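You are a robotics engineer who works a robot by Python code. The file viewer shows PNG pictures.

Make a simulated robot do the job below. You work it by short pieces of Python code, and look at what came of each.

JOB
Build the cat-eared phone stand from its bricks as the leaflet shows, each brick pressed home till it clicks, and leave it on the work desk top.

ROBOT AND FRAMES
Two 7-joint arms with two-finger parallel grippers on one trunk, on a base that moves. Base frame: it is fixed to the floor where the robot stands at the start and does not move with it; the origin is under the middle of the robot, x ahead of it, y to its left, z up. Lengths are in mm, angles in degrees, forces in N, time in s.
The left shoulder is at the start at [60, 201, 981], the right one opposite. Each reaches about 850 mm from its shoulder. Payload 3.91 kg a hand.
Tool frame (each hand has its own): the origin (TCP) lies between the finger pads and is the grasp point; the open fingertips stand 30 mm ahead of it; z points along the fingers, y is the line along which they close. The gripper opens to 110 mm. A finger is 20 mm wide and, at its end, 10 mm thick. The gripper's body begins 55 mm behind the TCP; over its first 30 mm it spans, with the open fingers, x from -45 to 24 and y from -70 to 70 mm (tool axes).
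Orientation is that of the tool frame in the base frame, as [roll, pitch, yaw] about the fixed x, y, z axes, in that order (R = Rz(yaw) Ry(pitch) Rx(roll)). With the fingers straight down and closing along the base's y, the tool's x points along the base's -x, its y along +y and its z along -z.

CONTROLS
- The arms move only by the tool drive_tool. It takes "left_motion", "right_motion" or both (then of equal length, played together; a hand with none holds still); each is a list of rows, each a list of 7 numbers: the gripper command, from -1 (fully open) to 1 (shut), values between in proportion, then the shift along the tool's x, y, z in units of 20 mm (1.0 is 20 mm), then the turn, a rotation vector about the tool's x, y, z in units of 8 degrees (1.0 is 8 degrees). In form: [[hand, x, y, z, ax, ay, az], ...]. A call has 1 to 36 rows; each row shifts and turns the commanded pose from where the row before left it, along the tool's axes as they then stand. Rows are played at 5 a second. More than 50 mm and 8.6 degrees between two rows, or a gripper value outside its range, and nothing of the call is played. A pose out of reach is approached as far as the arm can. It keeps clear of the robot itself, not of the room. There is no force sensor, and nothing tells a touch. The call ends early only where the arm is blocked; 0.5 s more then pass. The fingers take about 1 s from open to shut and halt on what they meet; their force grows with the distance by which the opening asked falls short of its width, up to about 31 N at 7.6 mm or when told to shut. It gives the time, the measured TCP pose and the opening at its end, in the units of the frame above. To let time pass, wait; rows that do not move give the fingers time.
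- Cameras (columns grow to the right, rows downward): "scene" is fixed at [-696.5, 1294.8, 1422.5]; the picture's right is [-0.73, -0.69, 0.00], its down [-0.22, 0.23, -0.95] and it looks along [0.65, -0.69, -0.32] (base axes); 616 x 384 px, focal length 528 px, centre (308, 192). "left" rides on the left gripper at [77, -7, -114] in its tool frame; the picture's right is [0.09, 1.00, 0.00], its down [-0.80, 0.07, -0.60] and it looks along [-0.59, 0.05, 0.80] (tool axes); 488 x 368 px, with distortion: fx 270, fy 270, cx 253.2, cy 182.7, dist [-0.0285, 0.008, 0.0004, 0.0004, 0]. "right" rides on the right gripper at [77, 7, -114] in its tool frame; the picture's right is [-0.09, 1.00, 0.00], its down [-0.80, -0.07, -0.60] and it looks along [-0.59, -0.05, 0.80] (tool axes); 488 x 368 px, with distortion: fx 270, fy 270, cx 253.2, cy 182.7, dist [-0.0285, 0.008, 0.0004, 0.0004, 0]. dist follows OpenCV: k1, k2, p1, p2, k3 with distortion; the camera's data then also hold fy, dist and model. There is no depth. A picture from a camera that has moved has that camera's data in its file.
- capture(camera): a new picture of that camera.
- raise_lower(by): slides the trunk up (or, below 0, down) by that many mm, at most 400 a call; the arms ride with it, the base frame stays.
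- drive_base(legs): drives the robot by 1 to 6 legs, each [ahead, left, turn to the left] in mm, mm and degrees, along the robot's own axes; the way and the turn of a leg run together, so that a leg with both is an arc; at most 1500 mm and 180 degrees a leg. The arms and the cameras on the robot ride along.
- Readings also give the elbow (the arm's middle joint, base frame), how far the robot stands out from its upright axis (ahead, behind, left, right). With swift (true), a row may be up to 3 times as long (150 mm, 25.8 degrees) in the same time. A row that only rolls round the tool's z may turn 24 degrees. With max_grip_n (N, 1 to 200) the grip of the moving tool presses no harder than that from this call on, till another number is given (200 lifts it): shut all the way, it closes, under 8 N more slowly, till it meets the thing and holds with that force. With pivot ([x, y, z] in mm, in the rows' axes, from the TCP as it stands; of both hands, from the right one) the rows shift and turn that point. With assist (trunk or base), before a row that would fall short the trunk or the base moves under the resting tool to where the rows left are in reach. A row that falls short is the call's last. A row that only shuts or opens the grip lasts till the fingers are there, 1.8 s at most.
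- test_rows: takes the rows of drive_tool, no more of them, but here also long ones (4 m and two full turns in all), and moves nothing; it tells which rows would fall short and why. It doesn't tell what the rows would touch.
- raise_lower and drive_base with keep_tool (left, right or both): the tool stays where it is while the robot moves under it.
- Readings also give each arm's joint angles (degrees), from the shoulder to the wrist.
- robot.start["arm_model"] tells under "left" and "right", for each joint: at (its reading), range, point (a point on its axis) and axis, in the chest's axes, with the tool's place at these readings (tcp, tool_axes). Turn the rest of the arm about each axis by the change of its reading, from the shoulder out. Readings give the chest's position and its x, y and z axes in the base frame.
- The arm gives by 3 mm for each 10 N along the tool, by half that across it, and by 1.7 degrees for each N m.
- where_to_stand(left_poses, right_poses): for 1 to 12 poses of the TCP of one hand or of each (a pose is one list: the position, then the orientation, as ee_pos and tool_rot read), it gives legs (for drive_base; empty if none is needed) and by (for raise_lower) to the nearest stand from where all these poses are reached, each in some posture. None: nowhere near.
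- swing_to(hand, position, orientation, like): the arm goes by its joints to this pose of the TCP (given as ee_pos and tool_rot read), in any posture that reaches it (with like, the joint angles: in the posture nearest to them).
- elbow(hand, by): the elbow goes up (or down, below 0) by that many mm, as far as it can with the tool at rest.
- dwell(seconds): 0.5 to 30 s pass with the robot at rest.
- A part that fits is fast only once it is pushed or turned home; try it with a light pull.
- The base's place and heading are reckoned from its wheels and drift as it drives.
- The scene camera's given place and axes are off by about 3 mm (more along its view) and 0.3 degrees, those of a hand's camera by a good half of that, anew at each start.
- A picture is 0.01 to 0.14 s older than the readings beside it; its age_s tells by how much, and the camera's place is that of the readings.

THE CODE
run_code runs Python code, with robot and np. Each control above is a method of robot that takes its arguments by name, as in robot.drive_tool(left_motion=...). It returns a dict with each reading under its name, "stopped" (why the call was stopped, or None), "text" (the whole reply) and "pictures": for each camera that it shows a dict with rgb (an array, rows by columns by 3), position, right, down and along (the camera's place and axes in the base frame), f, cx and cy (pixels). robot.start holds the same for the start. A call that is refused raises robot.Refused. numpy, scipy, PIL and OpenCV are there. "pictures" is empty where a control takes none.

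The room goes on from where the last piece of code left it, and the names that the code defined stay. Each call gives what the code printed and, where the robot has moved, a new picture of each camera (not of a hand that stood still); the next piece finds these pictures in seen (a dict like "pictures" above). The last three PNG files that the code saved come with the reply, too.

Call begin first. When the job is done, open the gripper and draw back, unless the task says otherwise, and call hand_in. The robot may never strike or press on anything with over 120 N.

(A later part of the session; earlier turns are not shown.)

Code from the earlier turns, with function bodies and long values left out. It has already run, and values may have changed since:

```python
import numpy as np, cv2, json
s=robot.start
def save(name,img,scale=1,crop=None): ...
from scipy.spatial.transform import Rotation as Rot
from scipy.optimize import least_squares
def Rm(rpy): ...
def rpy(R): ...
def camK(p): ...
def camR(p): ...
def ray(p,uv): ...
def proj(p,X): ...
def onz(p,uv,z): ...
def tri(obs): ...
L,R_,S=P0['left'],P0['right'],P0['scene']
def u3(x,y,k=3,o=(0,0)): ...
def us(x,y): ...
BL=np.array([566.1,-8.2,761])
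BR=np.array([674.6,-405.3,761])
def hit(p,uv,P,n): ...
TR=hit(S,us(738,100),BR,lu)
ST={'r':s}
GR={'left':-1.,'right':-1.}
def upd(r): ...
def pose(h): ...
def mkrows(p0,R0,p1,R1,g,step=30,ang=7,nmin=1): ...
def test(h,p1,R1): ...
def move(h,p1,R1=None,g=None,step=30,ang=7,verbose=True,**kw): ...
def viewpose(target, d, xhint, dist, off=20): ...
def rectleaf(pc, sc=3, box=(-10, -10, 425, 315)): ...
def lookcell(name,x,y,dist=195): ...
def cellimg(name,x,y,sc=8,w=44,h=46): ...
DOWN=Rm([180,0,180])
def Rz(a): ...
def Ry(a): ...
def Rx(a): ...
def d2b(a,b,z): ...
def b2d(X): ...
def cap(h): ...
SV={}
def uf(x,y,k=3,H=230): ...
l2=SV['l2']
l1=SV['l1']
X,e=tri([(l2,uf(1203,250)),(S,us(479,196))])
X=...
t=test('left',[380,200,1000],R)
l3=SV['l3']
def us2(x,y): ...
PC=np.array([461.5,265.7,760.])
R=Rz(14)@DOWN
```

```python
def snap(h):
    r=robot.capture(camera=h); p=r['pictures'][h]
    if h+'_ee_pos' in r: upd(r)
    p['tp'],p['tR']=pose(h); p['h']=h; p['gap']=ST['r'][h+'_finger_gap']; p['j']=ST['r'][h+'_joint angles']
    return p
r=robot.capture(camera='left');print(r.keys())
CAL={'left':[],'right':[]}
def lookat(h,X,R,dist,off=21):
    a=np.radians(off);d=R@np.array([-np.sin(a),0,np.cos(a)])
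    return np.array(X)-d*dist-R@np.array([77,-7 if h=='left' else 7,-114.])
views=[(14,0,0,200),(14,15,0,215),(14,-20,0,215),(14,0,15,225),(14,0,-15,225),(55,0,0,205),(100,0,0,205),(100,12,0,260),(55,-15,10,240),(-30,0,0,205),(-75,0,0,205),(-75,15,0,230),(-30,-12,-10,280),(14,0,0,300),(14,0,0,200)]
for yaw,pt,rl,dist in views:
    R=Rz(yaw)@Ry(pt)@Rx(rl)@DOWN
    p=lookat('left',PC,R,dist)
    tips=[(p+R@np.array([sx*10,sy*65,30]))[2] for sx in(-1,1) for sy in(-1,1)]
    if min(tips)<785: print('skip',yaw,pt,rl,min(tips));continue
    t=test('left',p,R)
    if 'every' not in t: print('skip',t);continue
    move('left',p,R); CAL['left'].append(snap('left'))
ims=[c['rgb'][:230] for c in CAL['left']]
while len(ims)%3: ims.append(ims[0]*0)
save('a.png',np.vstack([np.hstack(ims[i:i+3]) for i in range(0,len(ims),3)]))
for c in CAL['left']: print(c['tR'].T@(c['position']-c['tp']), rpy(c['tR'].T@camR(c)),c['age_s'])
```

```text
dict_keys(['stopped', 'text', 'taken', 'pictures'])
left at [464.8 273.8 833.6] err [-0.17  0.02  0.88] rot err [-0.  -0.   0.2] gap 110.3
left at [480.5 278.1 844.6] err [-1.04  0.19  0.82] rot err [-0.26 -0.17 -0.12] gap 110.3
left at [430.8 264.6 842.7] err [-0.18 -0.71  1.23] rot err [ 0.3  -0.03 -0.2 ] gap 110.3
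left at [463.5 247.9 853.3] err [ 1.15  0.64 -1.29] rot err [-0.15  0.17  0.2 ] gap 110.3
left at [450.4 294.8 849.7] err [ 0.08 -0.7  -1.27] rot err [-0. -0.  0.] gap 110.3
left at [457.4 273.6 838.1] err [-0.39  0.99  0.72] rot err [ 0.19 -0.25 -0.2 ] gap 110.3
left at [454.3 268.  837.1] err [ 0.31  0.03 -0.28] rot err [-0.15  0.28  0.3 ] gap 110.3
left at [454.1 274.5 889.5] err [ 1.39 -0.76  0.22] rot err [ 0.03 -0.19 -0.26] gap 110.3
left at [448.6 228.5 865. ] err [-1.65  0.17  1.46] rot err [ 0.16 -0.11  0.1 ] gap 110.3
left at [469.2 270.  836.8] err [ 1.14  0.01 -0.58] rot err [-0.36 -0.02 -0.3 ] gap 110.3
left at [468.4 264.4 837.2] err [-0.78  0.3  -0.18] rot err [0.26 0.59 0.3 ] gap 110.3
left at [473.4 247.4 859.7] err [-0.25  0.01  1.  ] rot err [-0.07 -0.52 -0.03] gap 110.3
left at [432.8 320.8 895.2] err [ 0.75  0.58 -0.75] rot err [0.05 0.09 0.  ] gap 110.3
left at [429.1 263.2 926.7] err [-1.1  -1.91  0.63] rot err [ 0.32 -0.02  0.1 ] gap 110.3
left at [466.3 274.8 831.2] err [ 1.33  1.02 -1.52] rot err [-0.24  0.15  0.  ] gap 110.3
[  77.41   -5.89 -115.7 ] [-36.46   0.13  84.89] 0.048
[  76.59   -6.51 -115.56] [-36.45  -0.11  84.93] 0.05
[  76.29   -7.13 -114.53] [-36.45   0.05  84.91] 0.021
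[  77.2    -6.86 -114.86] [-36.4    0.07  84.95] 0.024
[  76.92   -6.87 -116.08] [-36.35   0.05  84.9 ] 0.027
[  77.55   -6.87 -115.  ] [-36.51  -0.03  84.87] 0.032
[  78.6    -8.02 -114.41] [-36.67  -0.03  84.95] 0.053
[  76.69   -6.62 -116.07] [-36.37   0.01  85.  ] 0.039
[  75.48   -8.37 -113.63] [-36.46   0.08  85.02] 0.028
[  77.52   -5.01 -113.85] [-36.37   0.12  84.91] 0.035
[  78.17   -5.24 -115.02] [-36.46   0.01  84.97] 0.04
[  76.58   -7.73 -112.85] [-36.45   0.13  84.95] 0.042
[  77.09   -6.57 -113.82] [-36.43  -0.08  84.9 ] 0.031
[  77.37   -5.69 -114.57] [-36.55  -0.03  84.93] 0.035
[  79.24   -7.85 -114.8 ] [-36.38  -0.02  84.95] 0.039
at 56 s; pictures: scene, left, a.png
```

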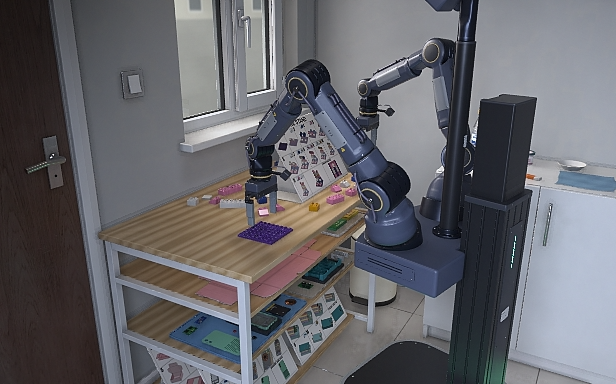

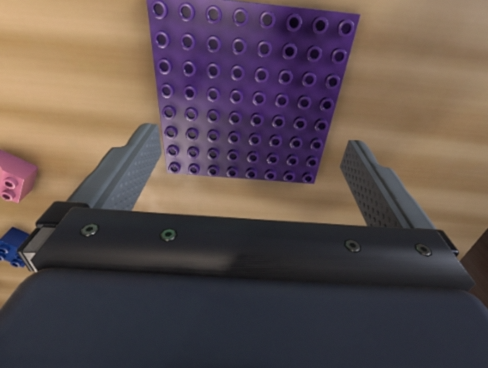

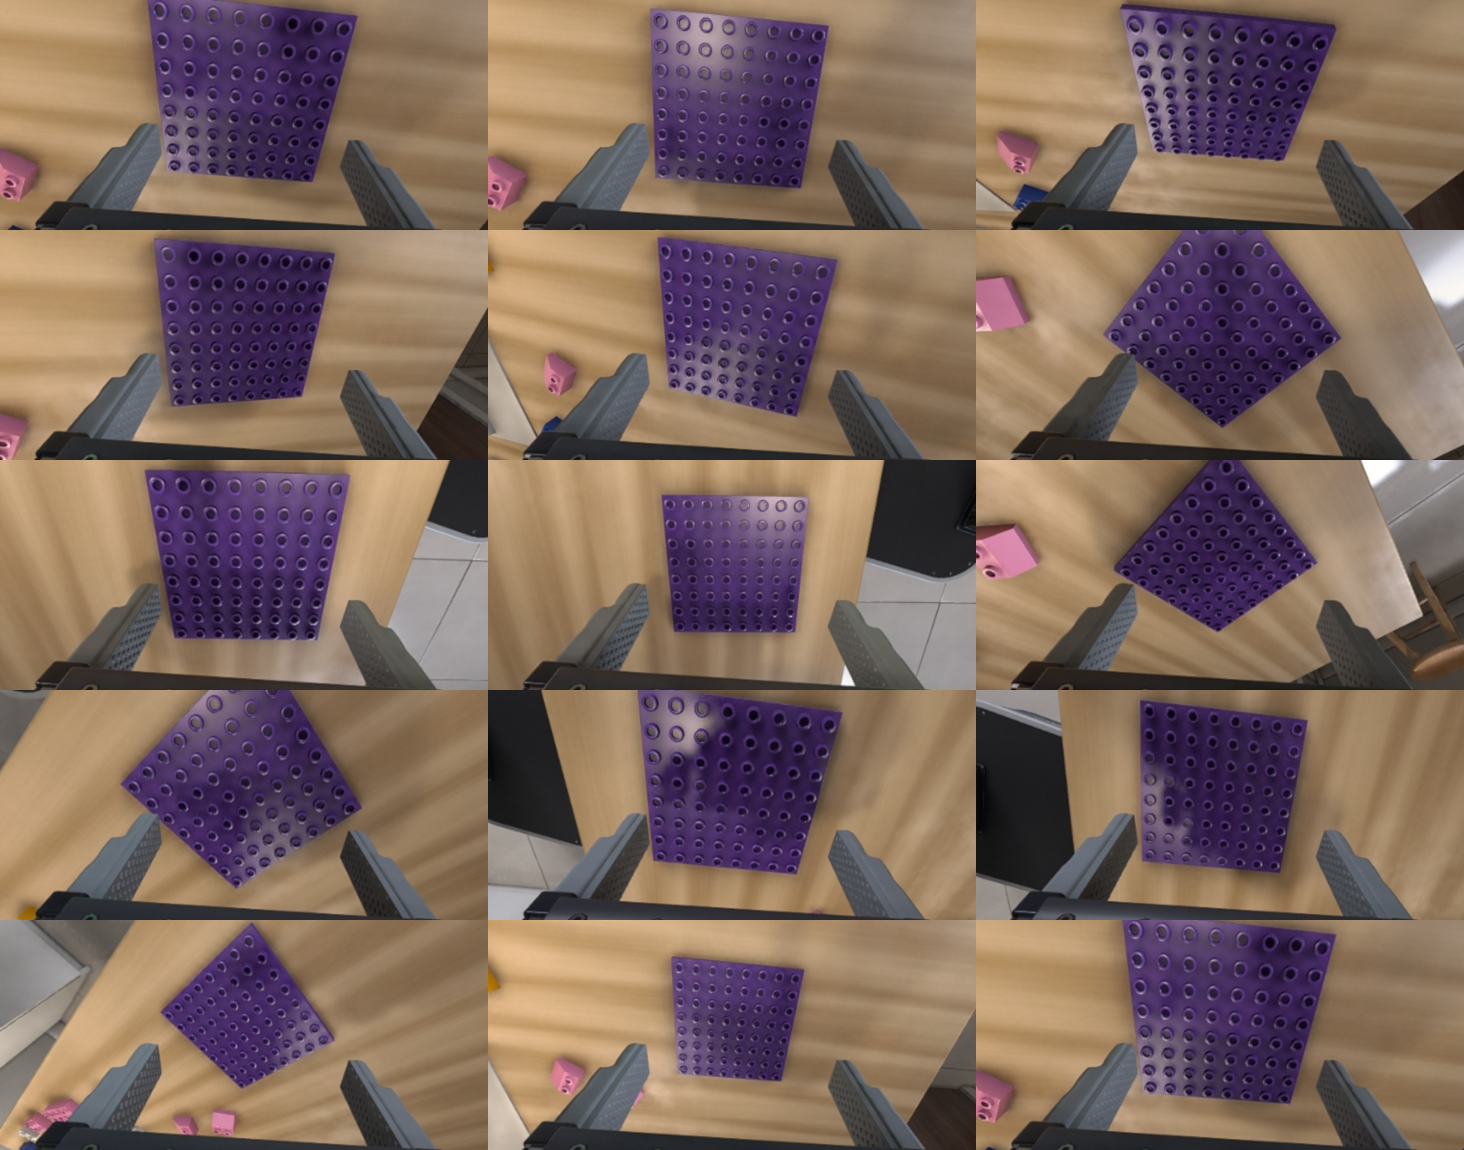

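```python
from scipy.spatial import ConvexHull
from scipy.ndimage import map_coordinates
G=dict(P=16.0,H=19.2,T=6.4,gap=0.1,rs=4.7,ri=3.0,hs=4.0,lip=4.0)
def T4(R=np.eye(3),t=(0,0,0)):
    T=np.eye(4);T[:3,:3]=R;T[:3,3]=t;return T
def ap(T,X): return np.asarray(X,float)@T[:3,:3].T+T[:3,3]
inv=np.linalg.inv
def dT(v): return T4(Rot.from_rotvec(np.radians(v[3:6])).as_matrix(),v[:3])
def Tv(T): return np.r_[T[:3,3],np.degrees(Rot.from_matrix(T[:3,:3]).as_rotvec())]
def hullplanes(V):
    E=ConvexHull(V).equations;out=[]
    for e in E:
        if not any(np.allclose(e,o,atol=1e-5) for o in out): out.append(e)
    return np.array(out)
class Part:
    # origin: centre of underside. kind: brick/tile/plate/slope (slope falls toward -y, studs on +y row)
    def __init__(s,kind,nx,ny,ds=1.5):
        P=G['P'];s.kind=kind;s.nx=nx;s.ny=ny
        a=nx*P/2-G['gap'];b=ny*P/2-G['gap'];h=G['T'] if kind in('tile','plate') else G['H'];s.h=h;s.a=a;s.b=b
        if kind=='slope':
            prof=[(-b,0),(b,0),(b,h),(0,h),(-b,G['lip'])]
        else: prof=[(-b,0),(b,0),(b,h),(-b,h)]
        s.V=np.array([(x,y,z) for x in(-a,a) for y,z in prof],float);s.E=hullplanes(s.V)
        st=[((i-(nx-1)/2)*P,(j-(ny-1)/2)*P,h) for i in range(nx) for j in range(ny)]
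        if kind=='tile':st=[]
        if kind=='slope':st=[q for q in st if q[1]>0]
        s.studs=np.array(st).reshape(-1,3)
        on=np.abs(s.V@s.E[:,:3].T+s.E[:,3])<1e-4
        X=[];D=[];N1=[];N2=[];K=[];ID=[];s.edges=[]
        for i in range(len(s.V)):
            for j in range(i):
                f=np.where(on[i]&on[j])[0]
                if len(f)==2:
                    L=np.linalg.norm(s.V[i]-s.V[j]);d=(s.V[i]-s.V[j])/L;n=max(1,int((L-3)/ds))
                    bottom=s.V[i][2]==0 and s.V[j][2]==0
                    for t in (np.linspace(1.5,L-1.5,n) if n>1 else [L/2]):
                        X.append(s.V[j]+d*t);D.append(d);N1.append(s.E[f[0],:3]);N2.append(s.E[f[1],:3]);K.append(1 if bottom else 0);ID.append(len(s.edges))
                    s.edges.append((j,i))
        for q in s.studs:
            for k,rad,n in((2,G['rs'],16),(3,G['ri'],12)):
                for t in np.arange(n)*2*np.pi/n:
                    c,sn=np.cos(t),np.sin(t)
                    X.append(q+[rad*c,rad*sn,G['hs']]);D.append([-sn,c,0]);N1.append([0,0,1]);N2.append([c,sn,0] if k==2 else [-c,-sn,0]);K.append(k);ID.append(-1)
        s.X,s.D,s.N1,s.N2,s.K,s.ID=map(np.array,(X,D,N1,N2,K,ID))
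def occl_convex(E,o,X,eps=0.3):
    d=X-o;L=np.linalg.norm(d,axis=1);den=d@E[:,:3].T;num=-(E[:,:3]@o+E[:,3])
    with np.errstate(divide='ignore',invalid='ignore'): t=num/den
    t0=np.where(den<0,t,-np.inf).max(1);t1=np.where(den>0,t,np.inf).min(1)
    t1=np.minimum(t1,1-eps/L)
    return (t1-np.maximum(t0,0))*L>0.05
def occl_studs(st,o,X,r,h):
    out=np.zeros(len(X),bool)
    if len(st)==0:return out
    d=X-o;z0=st[0,2]
    with np.errstate(divide='ignore',invalid='ignore'):
        ta=(z0+h-0.05-o[2])/d[:,2];tb=(z0-o[2])/d[:,2]
    lo=np.clip(np.minimum(ta,tb),0,0.999);hi=np.clip(np.maximum(ta,tb),0,0.999);ok=hi>lo
    dd=(d[:,:2]**2).sum(1)+1e-9
    for q in st:
        t=np.clip((d[:,:2]@(q[:2]-o[:2]))/dd,lo,hi)
        out|=ok&(np.linalg.norm(o[:2]+d[:,:2]*t[:,None]-q[:2],axis=1)<r)
    return out
def fingersolids(gap,m=1.5):
    out=[]
    for sg in(-1,1):
        g=gap/2
        V=[(x*(10+m),sg*y,z) for x in(-1,1) for y,z in[(g-m,30+m),(g+10+m,30+m),(g+18+m,8),(g+24+m,-60),(g-m,-60)]]
        out.append(hullplanes(np.array(V,float)))
    return out
def camT(p): return T4(camR(p),p['position'])
def projc(p,Xc):
    K,d=camK(p)
    x=Xc[...,0]/Xc[...,2]; y=Xc[...,1]/Xc[...,2]; r2=x*x+y*y
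    rad=1+d[0]*r2+d[1]*r2*r2
    return np.stack([K[0,0]*(x*rad+2*d[2]*x*y+d[3]*(r2+2*x*x))+K[0,2],K[1,1]*(y*rad+d[2]*(r2+2*y*y)+2*d[3]*x*y)+K[1,2]],-1)
NOM={h:T4(Rot.from_euler('xyz',[-36.45,0,84.92 if h=='left' else 95.08],degrees=True).as_matrix(),[77,-7 if h=='left' else 7,-114.6]) for h in('left','right')}
HE={h:NOM[h].copy() for h in NOM}   # camera in tool
def bodymask(p,uv):
    if p.get('h')=='left': lim=203+(uv[:,0]-75)*(228-207)/(440-75)-1
    elif p.get('h')=='right': lim=222-(uv[:,0]-65)*(226-205)/(445-65)-1
    else: lim=p['rgb'].shape[0]-4
    return (uv[:,0]>4)&(uv[:,0]<p['rgb'].shape[1]-5)&(uv[:,1]>4)&(uv[:,1]<lim)
def visible(p,part,Tc,others=(),fing=True):
    # Tc: part in camera frame; others: list of (part,T in camera frame)
    o=inv(Tc)[:3,3];v=o-part.X;v/=np.linalg.norm(v,axis=1)[:,None]
    c1=(v*part.N1).sum(1);c2=(v*part.N2).sum(1)
    vis=(c1>0.02)|(c2>0.02);sil=(c1>0.02)!=(c2>0.02)
    vis&=~occl_studs(part.studs,o,part.X,G['rs']+0.6,G['hs'])
    Xc=ap(Tc,part.X)
    for q,Tq in others:
        Ti=inv(Tq);Xq=ap(Ti,Xc)
        vis&=~occl_convex(q.E,Ti[:3,3],Xq)&~occl_studs(q.studs,Ti[:3,3],Xq,G['rs']+0.6,G['hs'])
    if fing and 'h' in p:
        Tt=HE[p['h']]
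        for E in fingersolids(p['gap']): vis&=~occl_convex(E,Tt[:3,3],ap(Tt,Xc),eps=0)
    uv=projc(p,Xc);vis&=bodymask(p,uv)&(Xc[:,2]>10)
    return vis,sil
def overlay(p,items,sc=5,margin=25,flip=True,crop=None,pts=None,dot=1,gain=1.0):
    allp=[]
    for k,(part,Tc) in enumerate(items):
        vis,sil=visible(p,part,Tc,[it for j,it in enumerate(items) if j!=k]);allp.append(projc(p,ap(Tc,part.X[vis])))
    U=np.vstack(allp) if allp else np.zeros((0,2));H,W=p['rgb'].shape[:2]
    if crop is None:
        crop=(max(0,int(U[:,0].min()-margin)),max(0,int(U[:,1].min()-margin)),min(W,int(U[:,0].max()+margin)),min(H,int(U[:,1].max()+margin)))
    x0,y0,x1,y1=crop
    im=cv2.resize(p['rgb'][y0:y1,x0:x1],None,fx=sc,fy=sc,interpolation=cv2.INTER_CUBIC)
    if gain!=1: im=(255*(im/255.)**(1/gain)).astype(np.uint8)
    if dot:
      for u in U: cv2.circle(im,(int(round(((u[0]-x0+.5)*sc-.5)*16)),int(round(((u[1]-y0+.5)*sc-.5)*16))),int(16*dot),(0,255,0),-1,cv2.LINE_AA,4)
    if pts is not None:
        for u in pts: cv2.circle(im,(int(round(((u[0]-x0+.5)*sc-.5)*16)),int(round(((u[1]-y0+.5)*sc-.5)*16))),16,(255,0,0),-1,cv2.LINE_AA,4)
    return im[::-1,::-1].copy() if flip else im
plate=Part('plate',8,8)
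TP=T4(Rz(13.5),[461.5,265.7,755])
c=CAL['left'][2]
print(rpy((T4(R_['right'][None].repeat(3,0)*0+np.eye(3))[:3,:3]@Rm(s['right_tool_rot']).T@camR(R_))),Rm(s['right_tool_rot']).T@(R_['position']-s['right_ee_pos']))
save('a.png',overlay(c,[(plate,inv(camT(c))@TP)],sc=6,margin=10,gain=1.4))
save('b.png',overlay(c,[(plate,inv(camT(c))@TP)],sc=6,margin=10,dot=0,gain=1.4))
```

```text
[-36.58  -0.06  95.17] [  76.99    9.03 -114.72]
at 56 s; pictures: a.png, b.png
```

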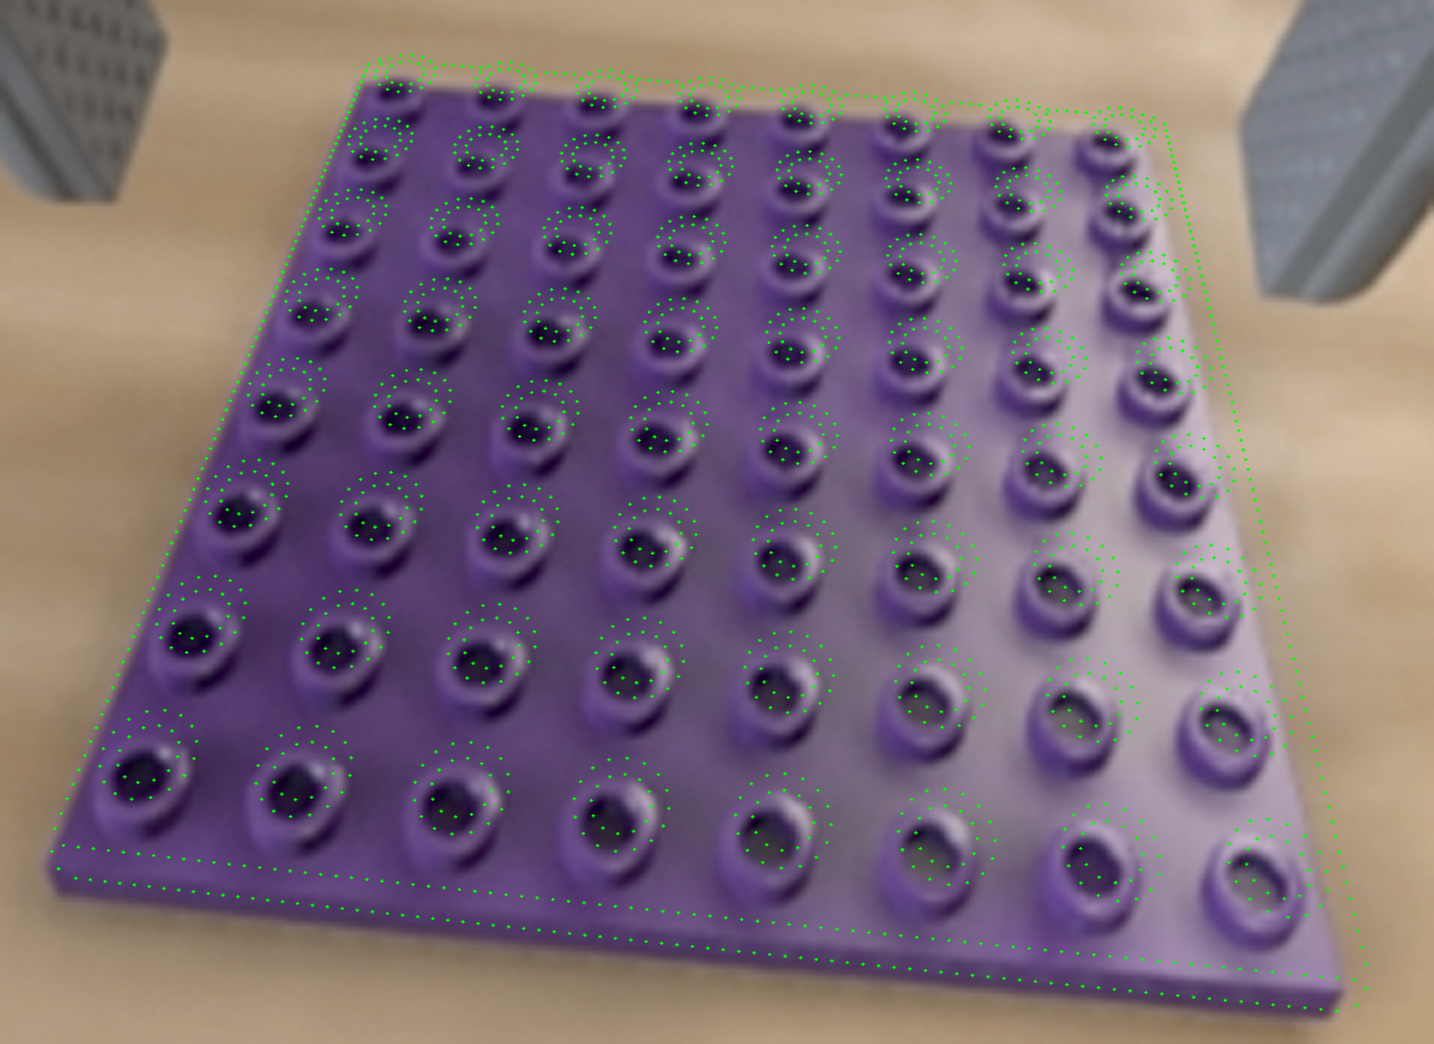

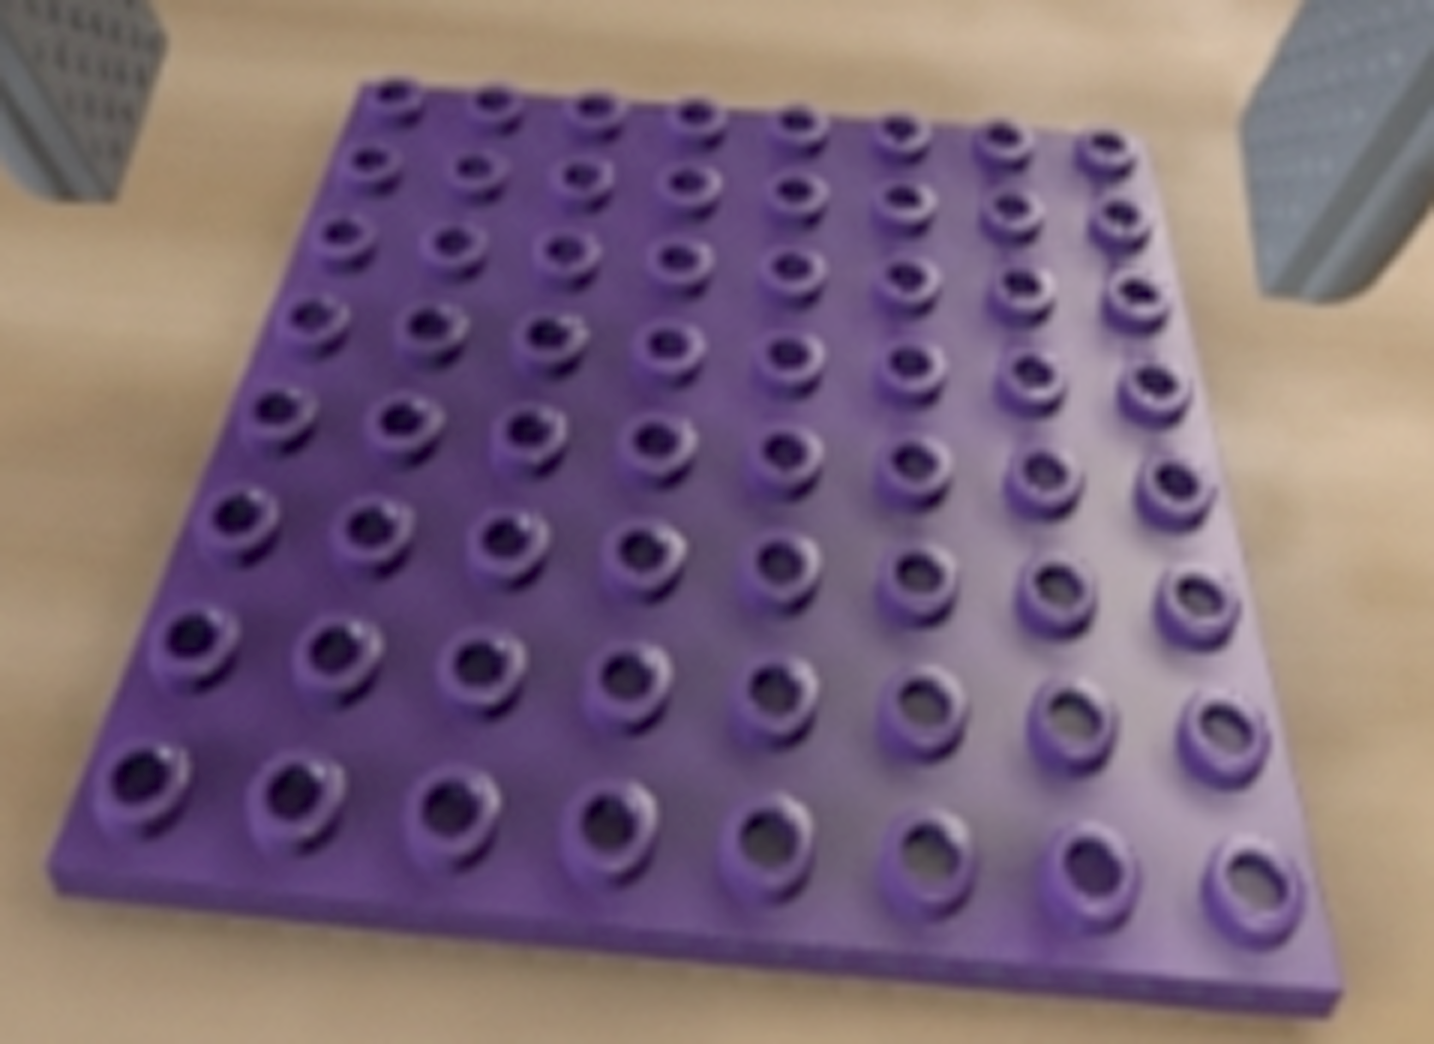

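```python
def feat(p):
    if 'F' not in p:
        im=p['rgb'].astype(np.float32)
        lab=cv2.cvtColor(im/255,cv2.COLOR_RGB2Lab)
        p['F']=lab*np.array([1,1.0,1.0],np.float32)
    return p['F']
def measure(p,X,D,Tc,rng,thr=1.2,sign=None):
    F=feat(p)
    u=projc(p,ap(Tc,X));t=projc(p,ap(Tc,X+D*0.3))-u;tl=np.linalg.norm(t,axis=1);t/=tl[:,None]+1e-9
    n=np.c_[-t[:,1],t[:,0]]
    ss=np.arange(-rng-1,rng+1.01,0.25)
    prof=0
    for w in(-0.7,0,0.7):
        q=(u[:,None]+n[:,None]*ss[None,:,None]+t[:,None]*w).astype(np.float32)
        prof=prof+cv2.remap(F,q[...,0],q[...,1],cv2.INTER_CUBIC,borderMode=cv2.BORDER_REPLICATE)/3
    g=(prof[:,6:]-prof[:,:-6])/1.5;sg=ss[3:-3]
    m=np.linalg.norm(g,axis=2)
    pk=(m[:,1:-1]>=m[:,:-2])&(m[:,1:-1]>m[:,2:])
    score=np.where(pk,m[:,1:-1]*np.exp(-0.5*(sg[1:-1]/(0.8*rng))**2),0)
    k=score.argmax(1)+1;i=np.arange(len(X))
    a,b,c_=m[i,k-1],m[i,k],m[i,k+1]
    off=sg[k]+0.25*np.clip(0.5*(a-c_)/(a-2*b+c_-1e-9),-1,1)
    ok=(score.max(1)>0)&(b>thr)
    w=np.clip(b/6,0,1)*ok*np.clip(tl/0.3/0.6,0,1)
    return u+n*off[:,None],n,w
def collect(p,items,rng,kinds=(0,1,3),use=None,silonly=False,others=()):
    out=[]
    for k,(part,Tc) in enumerate(items):
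        if use is not None and k not in use: continue
        vis,sil=visible(p,part,Tc,[it for j,it in enumerate(items) if j!=k]+list(others))
        sel=vis&np.isin(part.K,kinds)
        if silonly: sel&=sil&(part.K<2)
        if sel.sum()==0: continue
        m,n,w=measure(p,part.X[sel],part.D[sel],Tc,np.minimum(rng,99))
        w=w*np.where(part.K[sel]==1,0.5,1)
        out.append((k,np.where(sel)[0],m,n,w))
    return out
def fitview(p,part,Tc,sched=((7,True),(4,True),(2,False),(1.5,False),(1.5,False))):
    for rng,so in sched:
        (k,idx,m,n,w),=collect(p,[(part,Tc)],rng,silonly=so)
        X=part.X[idx]
        f=lambda v:np.r_[((projc(p,ap(Tc@dT(v),X))-m)*n).sum(1)*w,v*(0.3 if so else 0.05)]
        v=least_squares(f,np.zeros(6),loss='soft_l1',f_scale=0.3).x;Tc=Tc@dT(v)
    res=((projc(p,ap(Tc,X))-m)*n).sum(1)
    return Tc,(idx,m,n,w),np.median(np.abs(res[w>0.3]))
G['ri']=2.7;plate=Part('plate',8,8)
TP=T4(Rz(13.5),[459.5,264.5,753])
for c in CAL['left']:
    c['Tc'],c['ms'],e=fitview(c,plate,inv(camT(c))@TP)
    print(Tv(camT(c)@c['Tc']),round(e,2))
c=CAL['left'][2]
save('a.png',overlay(c,[(plate,c['Tc'])],sc=6,margin=10,gain=1.4))
```

```text
[461.07 268.28 750.31  -0.54  -0.    13.9 ] 0.19
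[461.89 267.23 749.87  -0.47  -0.1   14.08] 0.21
[461.36 267.2  750.93  -0.14  -0.07  13.86] 0.24
[461.24 267.5  750.21  -0.6    0.22  13.95] 0.18
[461.33 266.84 750.33  -0.04  -0.08  13.96] 0.2
[460.55 267.66 749.71  -0.51   0.05  13.94] 0.19
[460.33 268.09 749.61  -0.05  -0.09  13.96] 0.23
[460.3  267.9  748.94  -0.2    0.06  13.9 ] 0.2
[461.95 268.59 750.19  -0.18   0.29  13.88] 0.33
[462.15 267.58 750.07   0.08   0.21  13.94] 0.21
[461.48 266.35 750.43  -0.05   0.27  13.99] 0.21
[459.51 265.99 748.28  -0.09   0.15  13.98] 0.24
[461.63 265.94 748.98  -0.12   0.24  13.87] 0.21
[461.09 267.15 750.6   -0.6    0.17  13.92] 0.22
[460.12 266.3  750.04  -0.48   0.05  13.9 ] 0.21
at 56 s; pictures: a.png
```

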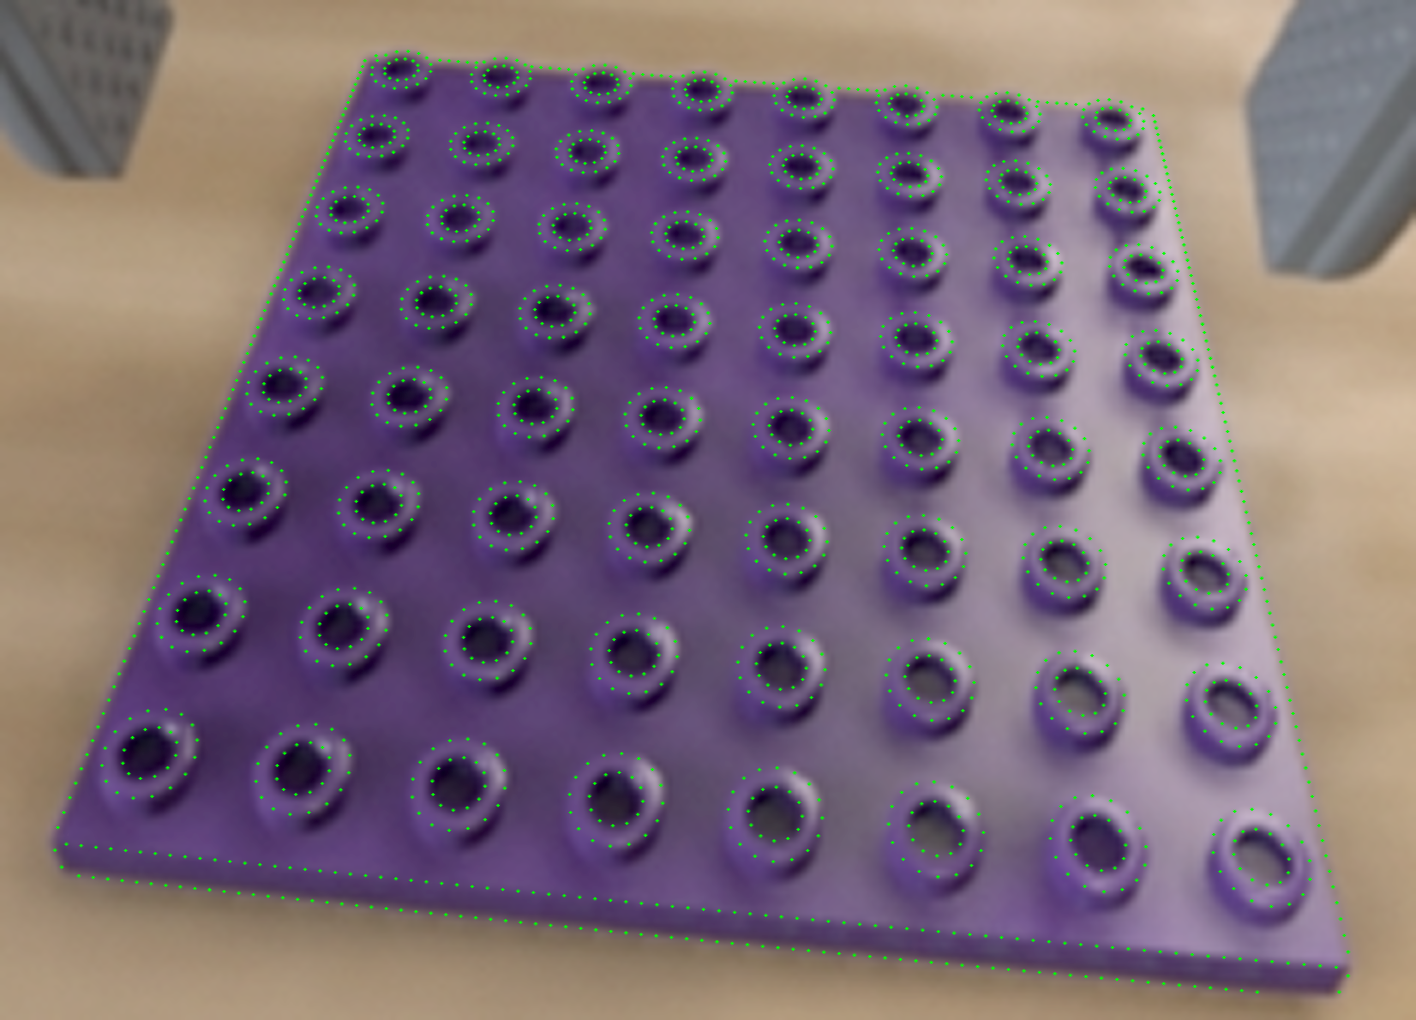

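```python
import scipy.sparse as sp
def dimfit(cs,part0):
    # per-view free pose, shared shape (pitch fixed)
    base=dict(G);names=['T','hs','ri','gap']
    J=[]
    for n in names:
        G[n]=base[n]+1e-3;q=Part('plate',8,8);G[n]=base[n]
        J.append((q.X-part0.X)/1e-3 if len(q.X)==len(part0.X) else None)
    def f(v):
        out=[];X=part0.X+sum(j*a for j,a in zip(J,v[:4]))
        for i,c in enumerate(cs):
            idx,m,n,w=c['ms'];out.append(((projc(c,ap(c['Tc']@dT(v[4+6*i:10+6*i]),X[idx]))-m)*n).sum(1)*w)
        return np.concatenate(out)
    v=least_squares(f,np.zeros(4+6*len(cs)),loss='soft_l1',f_scale=0.3,max_nfev=15).x
    for i,c in enumerate(cs): c['Tc']=c['Tc']@dT(v[4+6*i:10+6*i])
    for n,a in zip(names,v[:4]): G[n]=base[n]+a
for it in range(3):
    dimfit(CAL['left'],plate);plate=Part('plate',8,8);print(G)
    for c in CAL['left']: c['Tc'],c['ms'],e=fitview(c,plate,c['Tc'],((1.5,False),))
def handeye(cs,src,h,fixscale=None):
    def A(c): return camT(c)@inv(NOM[h]) if src=='cam' else T4(c['tR'],c['tp'])
    def res(v):
        he=NOM[h]@dT(v[:6]);Tp=TP@dT(v[6:12]);out=[]
        for c in cs:
            Tc=c['Tc'].copy();Tc[:3,3]*=(1+v[12]/100 if fixscale is None else fixscale)
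            out.append(Tv(inv(Tp)@A(c)@he@Tc))
        return np.array(out)
    v=least_squares(lambda v:(res(v)*[1,1,1,2,2,4]).ravel(),np.zeros(13)).x
    return v,res(v)
for src in('cam','tcp'):
    v,r=handeye(CAL['left'],src,'left');print(src,v,'pitch',16*(1+v[12]/100),'\n',r.std(0),Tv(TP@dT(v[6:12])))
    if src=='cam':print(r)
```

```text
{'P': 16.0, 'H': 19.2, 'T': np.float64(5.157624356877411), 'gap': np.float64(0.2426145603376433), 'rs': 4.7, 'ri': np.float64(2.6761637277077126), 'hs': np.float64(4.553325412078227), 'lip': 4.0}
{'P': 16.0, 'H': 19.2, 'T': np.float64(5.084193674933969), 'gap': np.float64(0.25090294113397765), 'rs': 4.7, 'ri': np.float64(2.675381051404847), 'hs': np.float64(4.600428787539563), 'lip': 4.0}
{'P': 16.0, 'H': 19.2, 'T': np.float64(5.07013341616468), 'gap': np.float64(0.2498785890237756), 'rs': 4.7, 'ri': np.float64(2.674926199005081), 'hs': np.float64(4.608671740339279), 'lip': 4.0}
cam [-1.13 -0.93  0.38 -0.02  0.35 -0.18  1.49  2.29 -1.5  -0.12  0.04  0.78 -0.54] pitch 15.912960421120218 
 [0.69 0.38 0.59 0.12 0.1  0.04] [460.42 267.07 751.5   -0.12   0.03  14.28]
[[-0.01  0.88  0.25 -0.15  0.01 -0.01]
 [ 0.67 -0.25  0.24 -0.07 -0.11  0.09]
 [-0.31 -0.2   0.68  0.02  0.   -0.03]
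 [-0.03  0.04  0.18 -0.11  0.05  0.01]
 [-0.16 -0.33  0.34  0.15 -0.15  0.02]
 [-0.35 -0.16 -0.35 -0.08  0.03  0.01]
 [ 0.22  0.01 -0.4   0.05 -0.01  0.03]
 [-0.15 -0.04 -0.47  0.04  0.2  -0.07]
 [ 1.09  0.23  0.06  0.11  0.13 -0.06]
 [ 1.05  0.6  -0.01  0.22 -0.15  0.01]
 [ 0.74 -0.01  0.4   0.12  0.02  0.06]
 [-1.16 -0.06 -1.28  0.03 -0.15 -0.01]
 [ 0.27 -0.17 -0.85  0.02  0.08 -0.03]
 [-0.46  0.27  1.23 -0.28 -0.01  0.01]
 [-1.41 -0.81 -0.04 -0.07  0.05 -0.02]]
tcp [-1.06 -1.33 -1.76 -0.09  0.39 -0.23  0.85  1.94 -1.84 -0.14 -0.01  0.86  0.26] pitch 16.04187578331528 
 [0.5  0.46 0.72 0.13 0.12 0.04] [459.87 266.58 751.16  -0.14  -0.02  14.36]
at 56 s; pictures: none, as the robot has not moved
```

```python
G.update(T=5.0,hs=4.6,ri=2.67,gap=0.2);plate=Part('plate',8,8)
v,_=handeye(CAL['left'],'cam','left',1.0);v2,_=handeye(CAL['left'],'tcp','left',1.0);print(v,v2)
HE['left']=NOM['left']@dT((v[:6]+v2[:6])/2);TP=TP@dT((v[6:12]+v2[6:12])/2);print(Tv(TP))
TP=T4(Rz(Tv(TP)[5]),TP[:3,3])
def toolT(c): return T4(c['tR'],c['tp'])
def camTool(c): return camT(c)@inv(NOM[c['h']])
def vis_tool(c):
    Tc,_,e=fitview(c,plate,inv(camTool(c)@HE[c['h']])@TP,((3,True),(2,False),(1.5,False),(1.5,False)))
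    return TP@inv(Tc)@inv(HE[c['h']])
def fmt(T): return np.r_[T[:3,3],np.degrees(Rot.from_matrix(T[:3,:3]@DOWN.T).as_rotvec())]
move('left',[455,265,825],Rz(14.3)@DOWN)
tot=np.zeros(3)
for d in [(0,0,0),(0,0,0),(0.5,0,0),(0.5,0,0),(0.5,0,0),(0,0.5,0),(0,0.5,0),(0,-1,0),(-1.5,0,0),(0,0,10),(0,0,10),(0,0,-20),(0,0,0)]:
    r=upd(robot.drive_tool(left_motion=[[-1,d[0]/20,d[1]/20,d[2]/20,0,0,0]]));tot+=d
    c=snap('left');Tt=vis_tool(c)
    if not tot.any() and 'T0_' not in globals():T0_=Tt
    print(tot,'vis',Tv(inv(T0_)@Tt),'tcp',Tv(inv(T0_)@toolT(c))[:3],'cam',Tv(inv(T0_)@camTool(c))[:3],r['time'])
```

```text
[-1.1  -0.58 -0.85 -0.02  0.35 -0.18  1.49  2.29 -1.51 -0.12  0.04  0.79  0.  ] [-1.08 -1.49 -1.17 -0.09  0.39 -0.23  0.85  1.94 -1.83 -0.14 -0.01  0.86  0.  ]
[460.14 266.83 751.33  -0.13   0.    14.32]
left at [453.1 264.3 825.4] err [-1.9 -0.7  0.4] rot err [ 0.02 -0.1  -0.3 ] gap 110.3
[0. 0. 0.] vis [ 0.  0. -0.  0.  0. -0.] tcp [ 0.36 -0.15 -0.07] cam [-0.25  1.2   0.04] 56.9
[0. 0. 0.] vis [-0.04 -0.01 -0.03 -0.    0.   -0.  ] tcp [ 0.36 -0.15 -0.07] cam [-0.25  1.18  0.05] 57.2
[0.5 0.  0. ] vis [-0.03  0.   -0.02 -0.    0.01 -0.  ] tcp [ 0.36 -0.15 -0.07] cam [-0.24  1.19  0.05] 57.5
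[1. 0. 0.] vis [-0.02  0.1  -0.03  0.07  0.02  0.01] tcp [ 0.36 -0.15 -0.07] cam [-0.24  1.18  0.05] 57.8
[1.5 0.  0. ] vis [ 0.44  0.22  0.64 -0.    0.02  0.01] tcp [0.82 0.07 0.53] cam [1.22 0.28 1.07] 58.2
[1.5 0.5 0. ] vis [ 0.52  0.32  0.78 -0.03  0.02  0.01] tcp [0.05 0.29 0.83] cam [1.22 0.41 1.19] 58.5
[1.5 1.  0. ] vis [ 1.06  0.57  0.46 -0.01  0.02  0.01] tcp [ 1.26 -0.44  1.02] cam [1.41 0.47 0.62] 58.9
[1.5 0.  0. ] vis [ 1.07  0.61  0.47 -0.01  0.02  0.  ] tcp [ 1.24 -0.34  1.02] cam [1.41 0.48 0.62] 59.2
[0. 0. 0.] vis [-0.5  -0.24  0.49  0.02  0.02  0.01] tcp [-0.7  -0.41  0.23] cam [-0.06  0.28  0.83] 59.9
[ 0.  0. 10.] vis [-0.51  0.31 10.25  0.02  0.06 -0.04] tcp [ 0.04  0.35 10.23] cam [-0.93 -0.51 10.52] 60.5
[ 0.  0. 20.] vis [-0.14  0.39 20.62  0.13  0.04  0.  ] tcp [ 0.52  0.53 20.83] cam [ 0.5  -0.46 20.59] 61.0
[0. 0. 0.] vis [0.22 0.27 0.43 0.02 0.01 0.06] tcp [ 0.14  0.73 -0.57] cam [-0.35 -0.61  0.37] 61.7
[0. 0. 0.] vis [-0.13  0.68  0.19  0.05  0.01  0.02] tcp [-0.12  0.97 -0.57] cam [-0.47 -0.42  0.38] 61.9
at 62 s; pictures: scene, left
```

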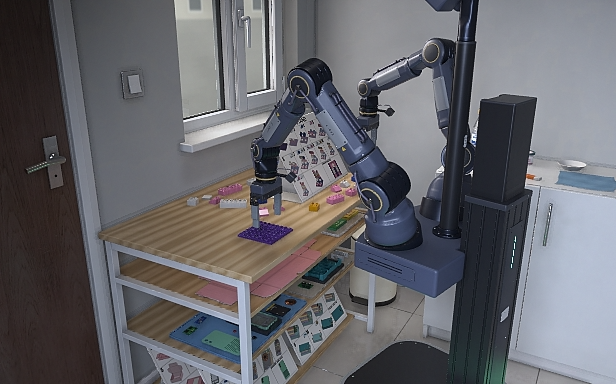

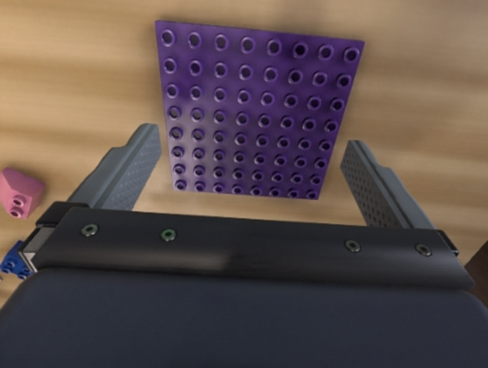

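```python
ZD=751.3
move('left',[430,260,1000],Rz(15)@DOWN)
R=Rz(15)@Ry(-5)@DOWN
t=test('right',[290,-330,880],R);print(t)
move('right',[330,-300,950],R)
if 'every' in t: move('right',[290,-330,880],R)
SV['r1']=snap('right')
save('a.png',SV['r1']['rgb'][:230][::-1,::-1].copy(),3)
sc=cap('scene');save('b.png',sc['rgb'],4,(90,200,400,384))
```

```text
left at [432.2 257.8 999.9] err [ 2.2 -2.2 -0.1] rot err [-0.1  -0.03  0.1 ] gap 110.3
every row is in reach
right at [ 329.9 -299.8  948.7] err [-0.1  0.2 -1.3] rot err [ 0.1  -0.39 -0.1 ] gap 109.9
right at [ 289.1 -329.1  879.7] err [-0.9  0.9 -0.3] rot err [-0.17  0.26 -0.31] gap 109.9
at 66 s; pictures: scene, right, left, a.png, b.png
```

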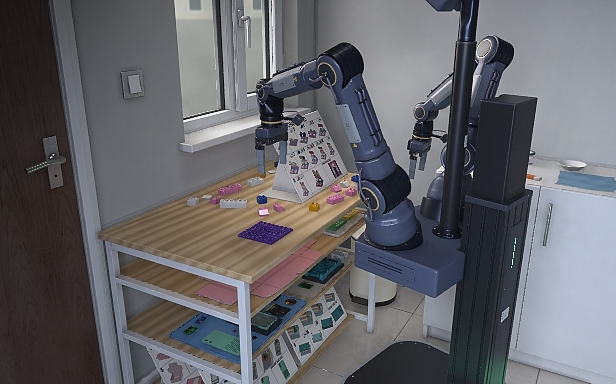

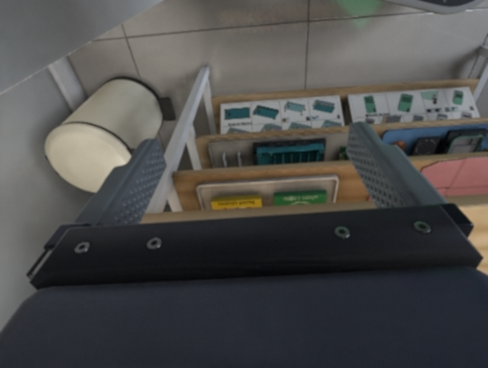

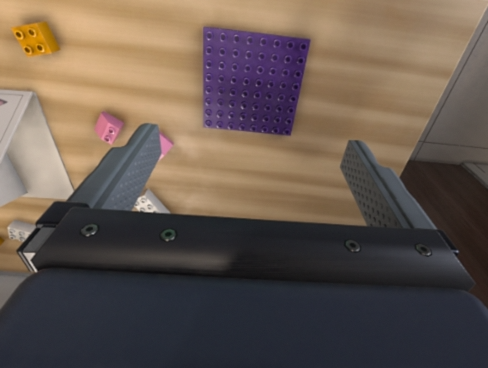

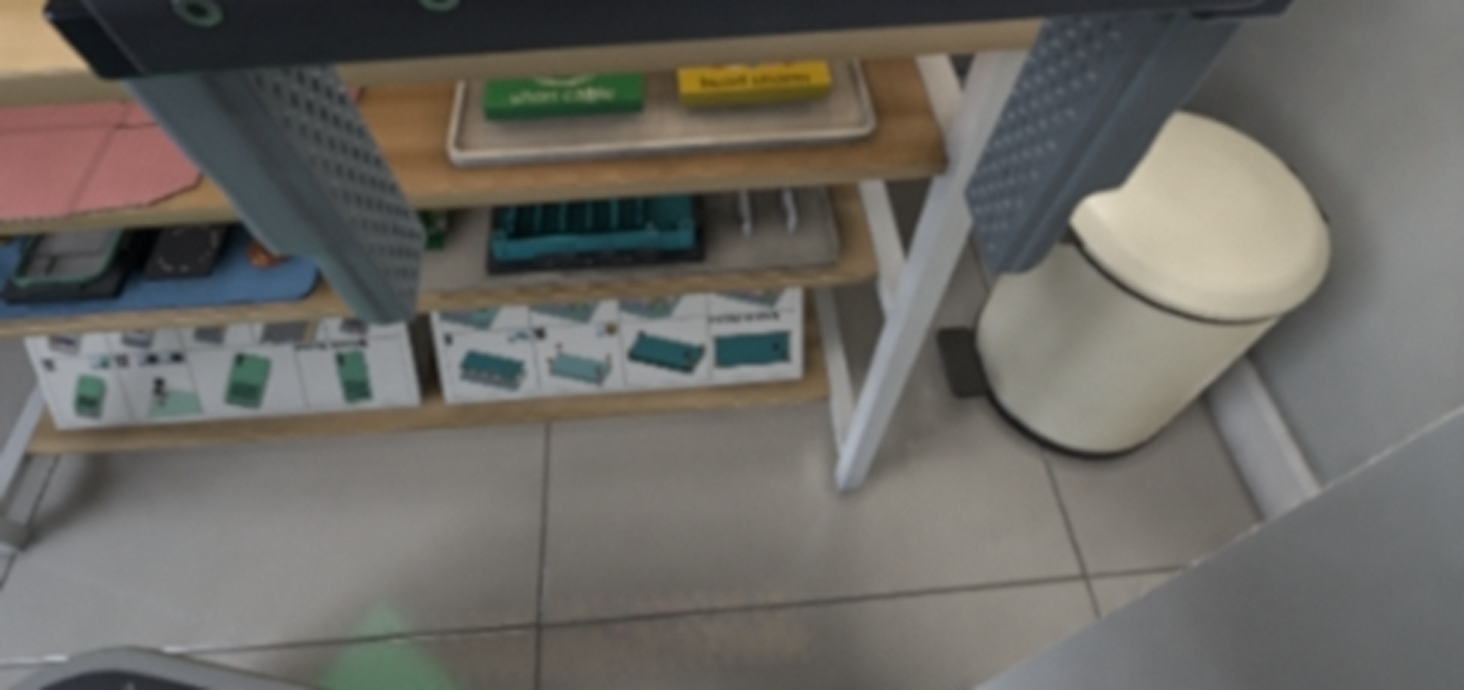

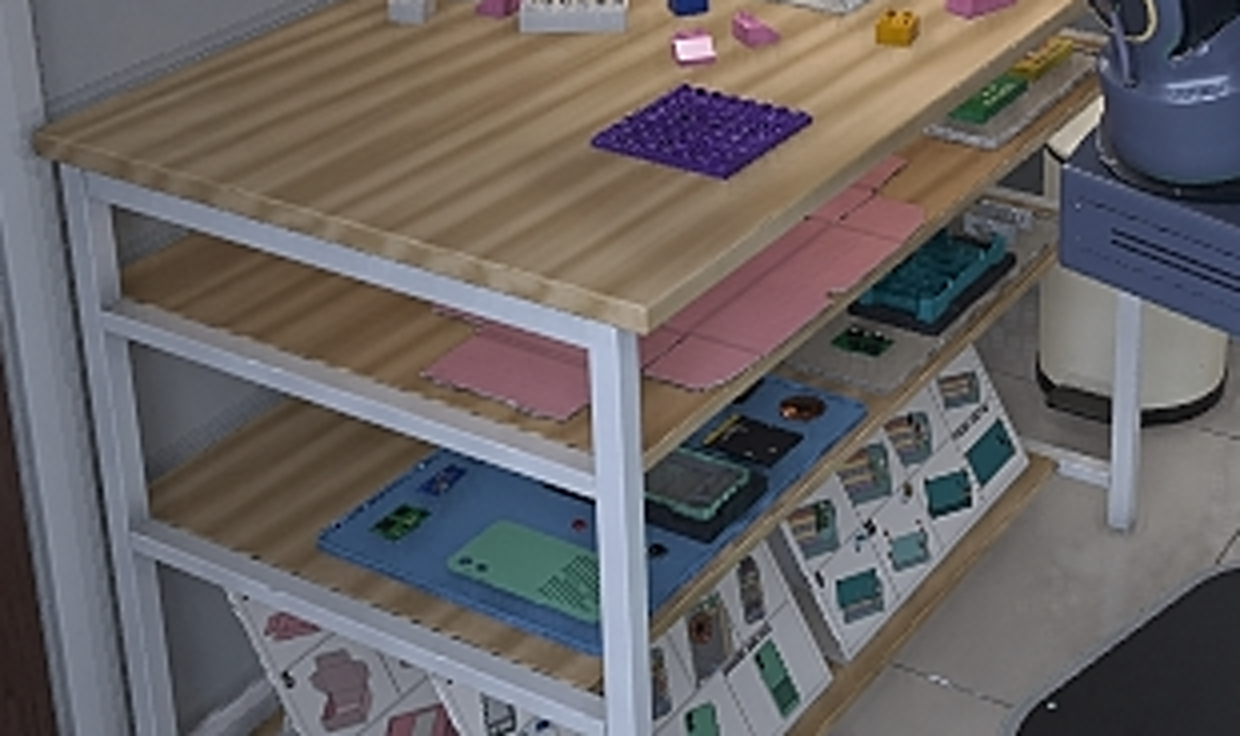

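```python
r1=SV['r1']
def us3(x,y): return u3(x,y,4,(90,200))
for n,a,b in [('leg foot',(845,492),(1124,530)),('bottom shelf corner',(826,388),(1054,462)),('leaflet2 BR',(802,377),(1029,463)),('leaflet2 BL',(446,402),(843,660)),('mat corner',(312,292),(866,412)),('tray corner',(455,160),(992,146))]:
    X,e=tri([(r1,uf(*a)),(S,us3(*b))]);print(n,b2d(X),e)
print('left leg',b2d(onz(r1,uf(10,548),0)))
print('wall right',b2d(onz(r1,uf(1265,520),0)))
for z in (0,400,850): print('cab edge',z,b2d(onz(r1,uf(980,685),z)),b2d(onz(r1,uf(1460,408),z)))
print(b2d(np.array([0,0,0.])))
print(ST['r']['text'])
```

```text
leg foot [   33.87 -1004.61     6.01] [array([0.7, 2.2]), array([1.5, 0.6])]
bottom shelf corner [ 125.98 -993.33   78.08] [array([0.1, 0.5]), array([0.4, 0.2])]
leaflet2 BR [ 142.79 -966.12   84.76] [array([0.4, 1.4]), array([1. , 0.6])]
leaflet2 BL [ 153.59 -547.42   82.88] [array([0.3, 2.2]), array([1.6, 1.1])]
mat corner [ 113.95 -515.95  395.26] [array([0.1, 1.4]), array([0.7, 0.6])]
tray corner [  69.97 -689.69  605.61] [array([0.3, 2.9]), array([1., 1.])]
left leg [ 49.   -43.87  -0.  ]
wall right [  -51.99 -1485.8      0.  ]
cab edge 0 [ -175.67 -1106.21     0.  ] [   50.27 -1807.82     0.  ]
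cab edge 400 [-213.38 -988.77  400.  ] [  -78.92 -1406.3    400.  ]
cab edge 850 [-255.8  -856.65  850.  ] [-224.26 -954.58  850.  ]
[-376.2  -430.54    0.  ]
time: 66.5
left_ee_pos: [430.5, 257.5, 999.6]
left_tool_rot: [180.0, -0.1, -164.9]
left_finger_gap: 110.3
left_joint angles: [-7.9, 12.8, -5.1, 96.0, -19.7, 73.2, 24.0]
left_elbow: [133.5, 307.7, 1293.9]
right_ee_pos: [289.1, -329.1, 879.7]
right_tool_rot: [-179.9, 4.7, -165.3]
right_finger_gap: 109.9
right_joint angles: [-23.1, -3.5, -44.3, 131.0, -27.2, 43.1, -18.4]
right_elbow: [41.0, -327.3, 1297.1]
right joints allow a turn about the tool's z of: [190.0, -190.0]
trunk travel left (down, up): [-425.0, 165.0]
robot x, y, heading: [0.2, 0.7, -0.1]
stands out: [478.0, 287.0, 369.0, 402.0]
chest position: [0.4, -0.6, 981.1]
chest axes: [[1.0, 0.0, -0.0012], [0.0, 1.0, 0.0002], [0.0012, -0.0002, 1.0]]
at 66 s; pictures: none, as the robot has not moved
```

```python
def readT(h): p,R=pose(h);return T4(R,p)
CMD={h:readT(h) for h in('left','right')}
def blend(A,B,k): return A@dT(Tv(inv(A)@B)*k)
def g_of(w): return float(np.clip(1-2*w/110,-1,1))
def go(h,T=None,g=None,step=30,ang=7,free=True,verbose=True,hold=0,via=(),**kw):
    if T is None:T=CMD[h]
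    if g is not None:GR[h]=g
    rows=[];A=CMD[h]
    for B in list(via)+[T]:
        rows+=mkrows(A[:3,3],A[:3,:3],B[:3,3],B[:3,:3],GR[h],step,ang);A=B
    rows+=[[GR[h],0,0,0,0,0,0]]*hold
    while rows:
        r=upd(robot.drive_tool(**{h+'_motion':rows[:36]},**kw));rows=rows[36:]
        if r['stopped']: break
    M=readT(h);e=np.r_[M[:3,3]-T[:3,3],np.degrees(Rot.from_matrix(M[:3,:3]@T[:3,:3].T).as_rotvec())]
    if r['stopped']:
        print('STOPPED',r['stopped'],'at',M[:3,3],'err',e);CMD[h]=M;raise RuntimeError('stopped')
    if free and np.abs(e[:3]).max()>5:
        print('LARGE ERR',e,r['text'][:400]);CMD[h]=M;raise RuntimeError('short')
    CMD[h]=blend(T,M,0.25) if free is True else T.copy()
    if verbose: print(h,'desk',b2d(M[:3,3]),'err',e,'gap',r[h+'_finger_gap'])
    return r
def testT(h,T,via=()):
    rows=[];A=CMD[h]
    for B in list(via)+[T]:
        rows+=mkrows(A[:3,3],A[:3,:3],B[:3,3],B[:3,:3],GR[h],45,8);A=B
    return robot.test_rows(**{h+'_motion':rows[:36]})['text']
def DP(a,b,z,yaw=0,tilt=0): return T4(Rz(15+yaw)@Ry(-tilt)@DOWN,d2b(a,b,z))
def up(T,dz): T=T.copy();T[2,3]+=dz;return T
go('right',DP(130,-760,1000))
go('left',DP(222,-291,850),g=g_of(80))
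go('left',DP(222,-291,795))
for i in range(3): go('left',DP(222,-291,790-i*2),verbose=False)
def vis_z(c):
    Tt=camTool(c);
    Tc,_,e=fitview(c,plate,inv(Tt@HE[c['h']])@TP,((3,False),(2,False),(1.5,False),(1.5,False)))
    return TP@inv(Tc)@inv(HE[c['h']])
for z in [785,784,783,782,781,780,779,778,777]:
    go('left',DP(222,-291,z),free='hold',verbose=False)
    c=snap('left');print(z,'tcp',c['tp'][2],'cam',round(camTool(c)[2,3],2),'vis',fmt(vis_z(c)))
    if z<781 and c['tp'][2]-z>2.5:break
go('left',DP(222,-291,800),free='hold')
```

```text
right desk [ 129.95 -758.83 1001.9 ] err [-0.26  0.92  1.9   0.27 -0.24  0.2 ] gap 109.9
left desk [ 222.39 -288.32  847.9 ] err [-0.23  2.63 -2.1  -0.12  0.07  0.  ] gap 80.1
left desk [ 223.07 -290.05  793.7 ] err [ 0.87  1.13 -1.3  -0.03  0.1   0.  ] gap 80.1
785 tcp 786.0 cam 785.12 vis [542.09 290.   784.83   0.04   0.29  15.13]
784 tcp 783.9 cam 783.92 vis [541.65 290.19 784.15   0.05   0.23  15.11]
783 tcp 783.4 cam 783.87 vis [541.7  290.06 782.91   0.02   0.31  15.13]
782 tcp 782.4 cam 781.98 vis [542.39 289.95 782.11   0.02   0.27  15.14]
781 tcp 780.6 cam 781.18 vis [541.91 290.27 781.13   0.03   0.2   15.12]
780 tcp 780.7 cam 780.14 vis [541.83 289.87 780.13   0.02   0.22  15.09]
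779 tcp 780.5 cam 779.69 vis [542.06 290.58 779.63   0.06   0.23  15.13]
778 tcp 780.5 cam 779.85 vis [542.25 290.02 779.54   0.04   0.27  15.12]
777 tcp 780.5 cam 779.84 vis [542.2  289.99 779.58   0.14   0.19  15.12]
left desk [ 222.45 -292.37  801.1 ] err [ 0.87 -1.27  1.1   0.    0.    0.  ] gap 80.1
at 80 s; pictures: scene, right, left
```

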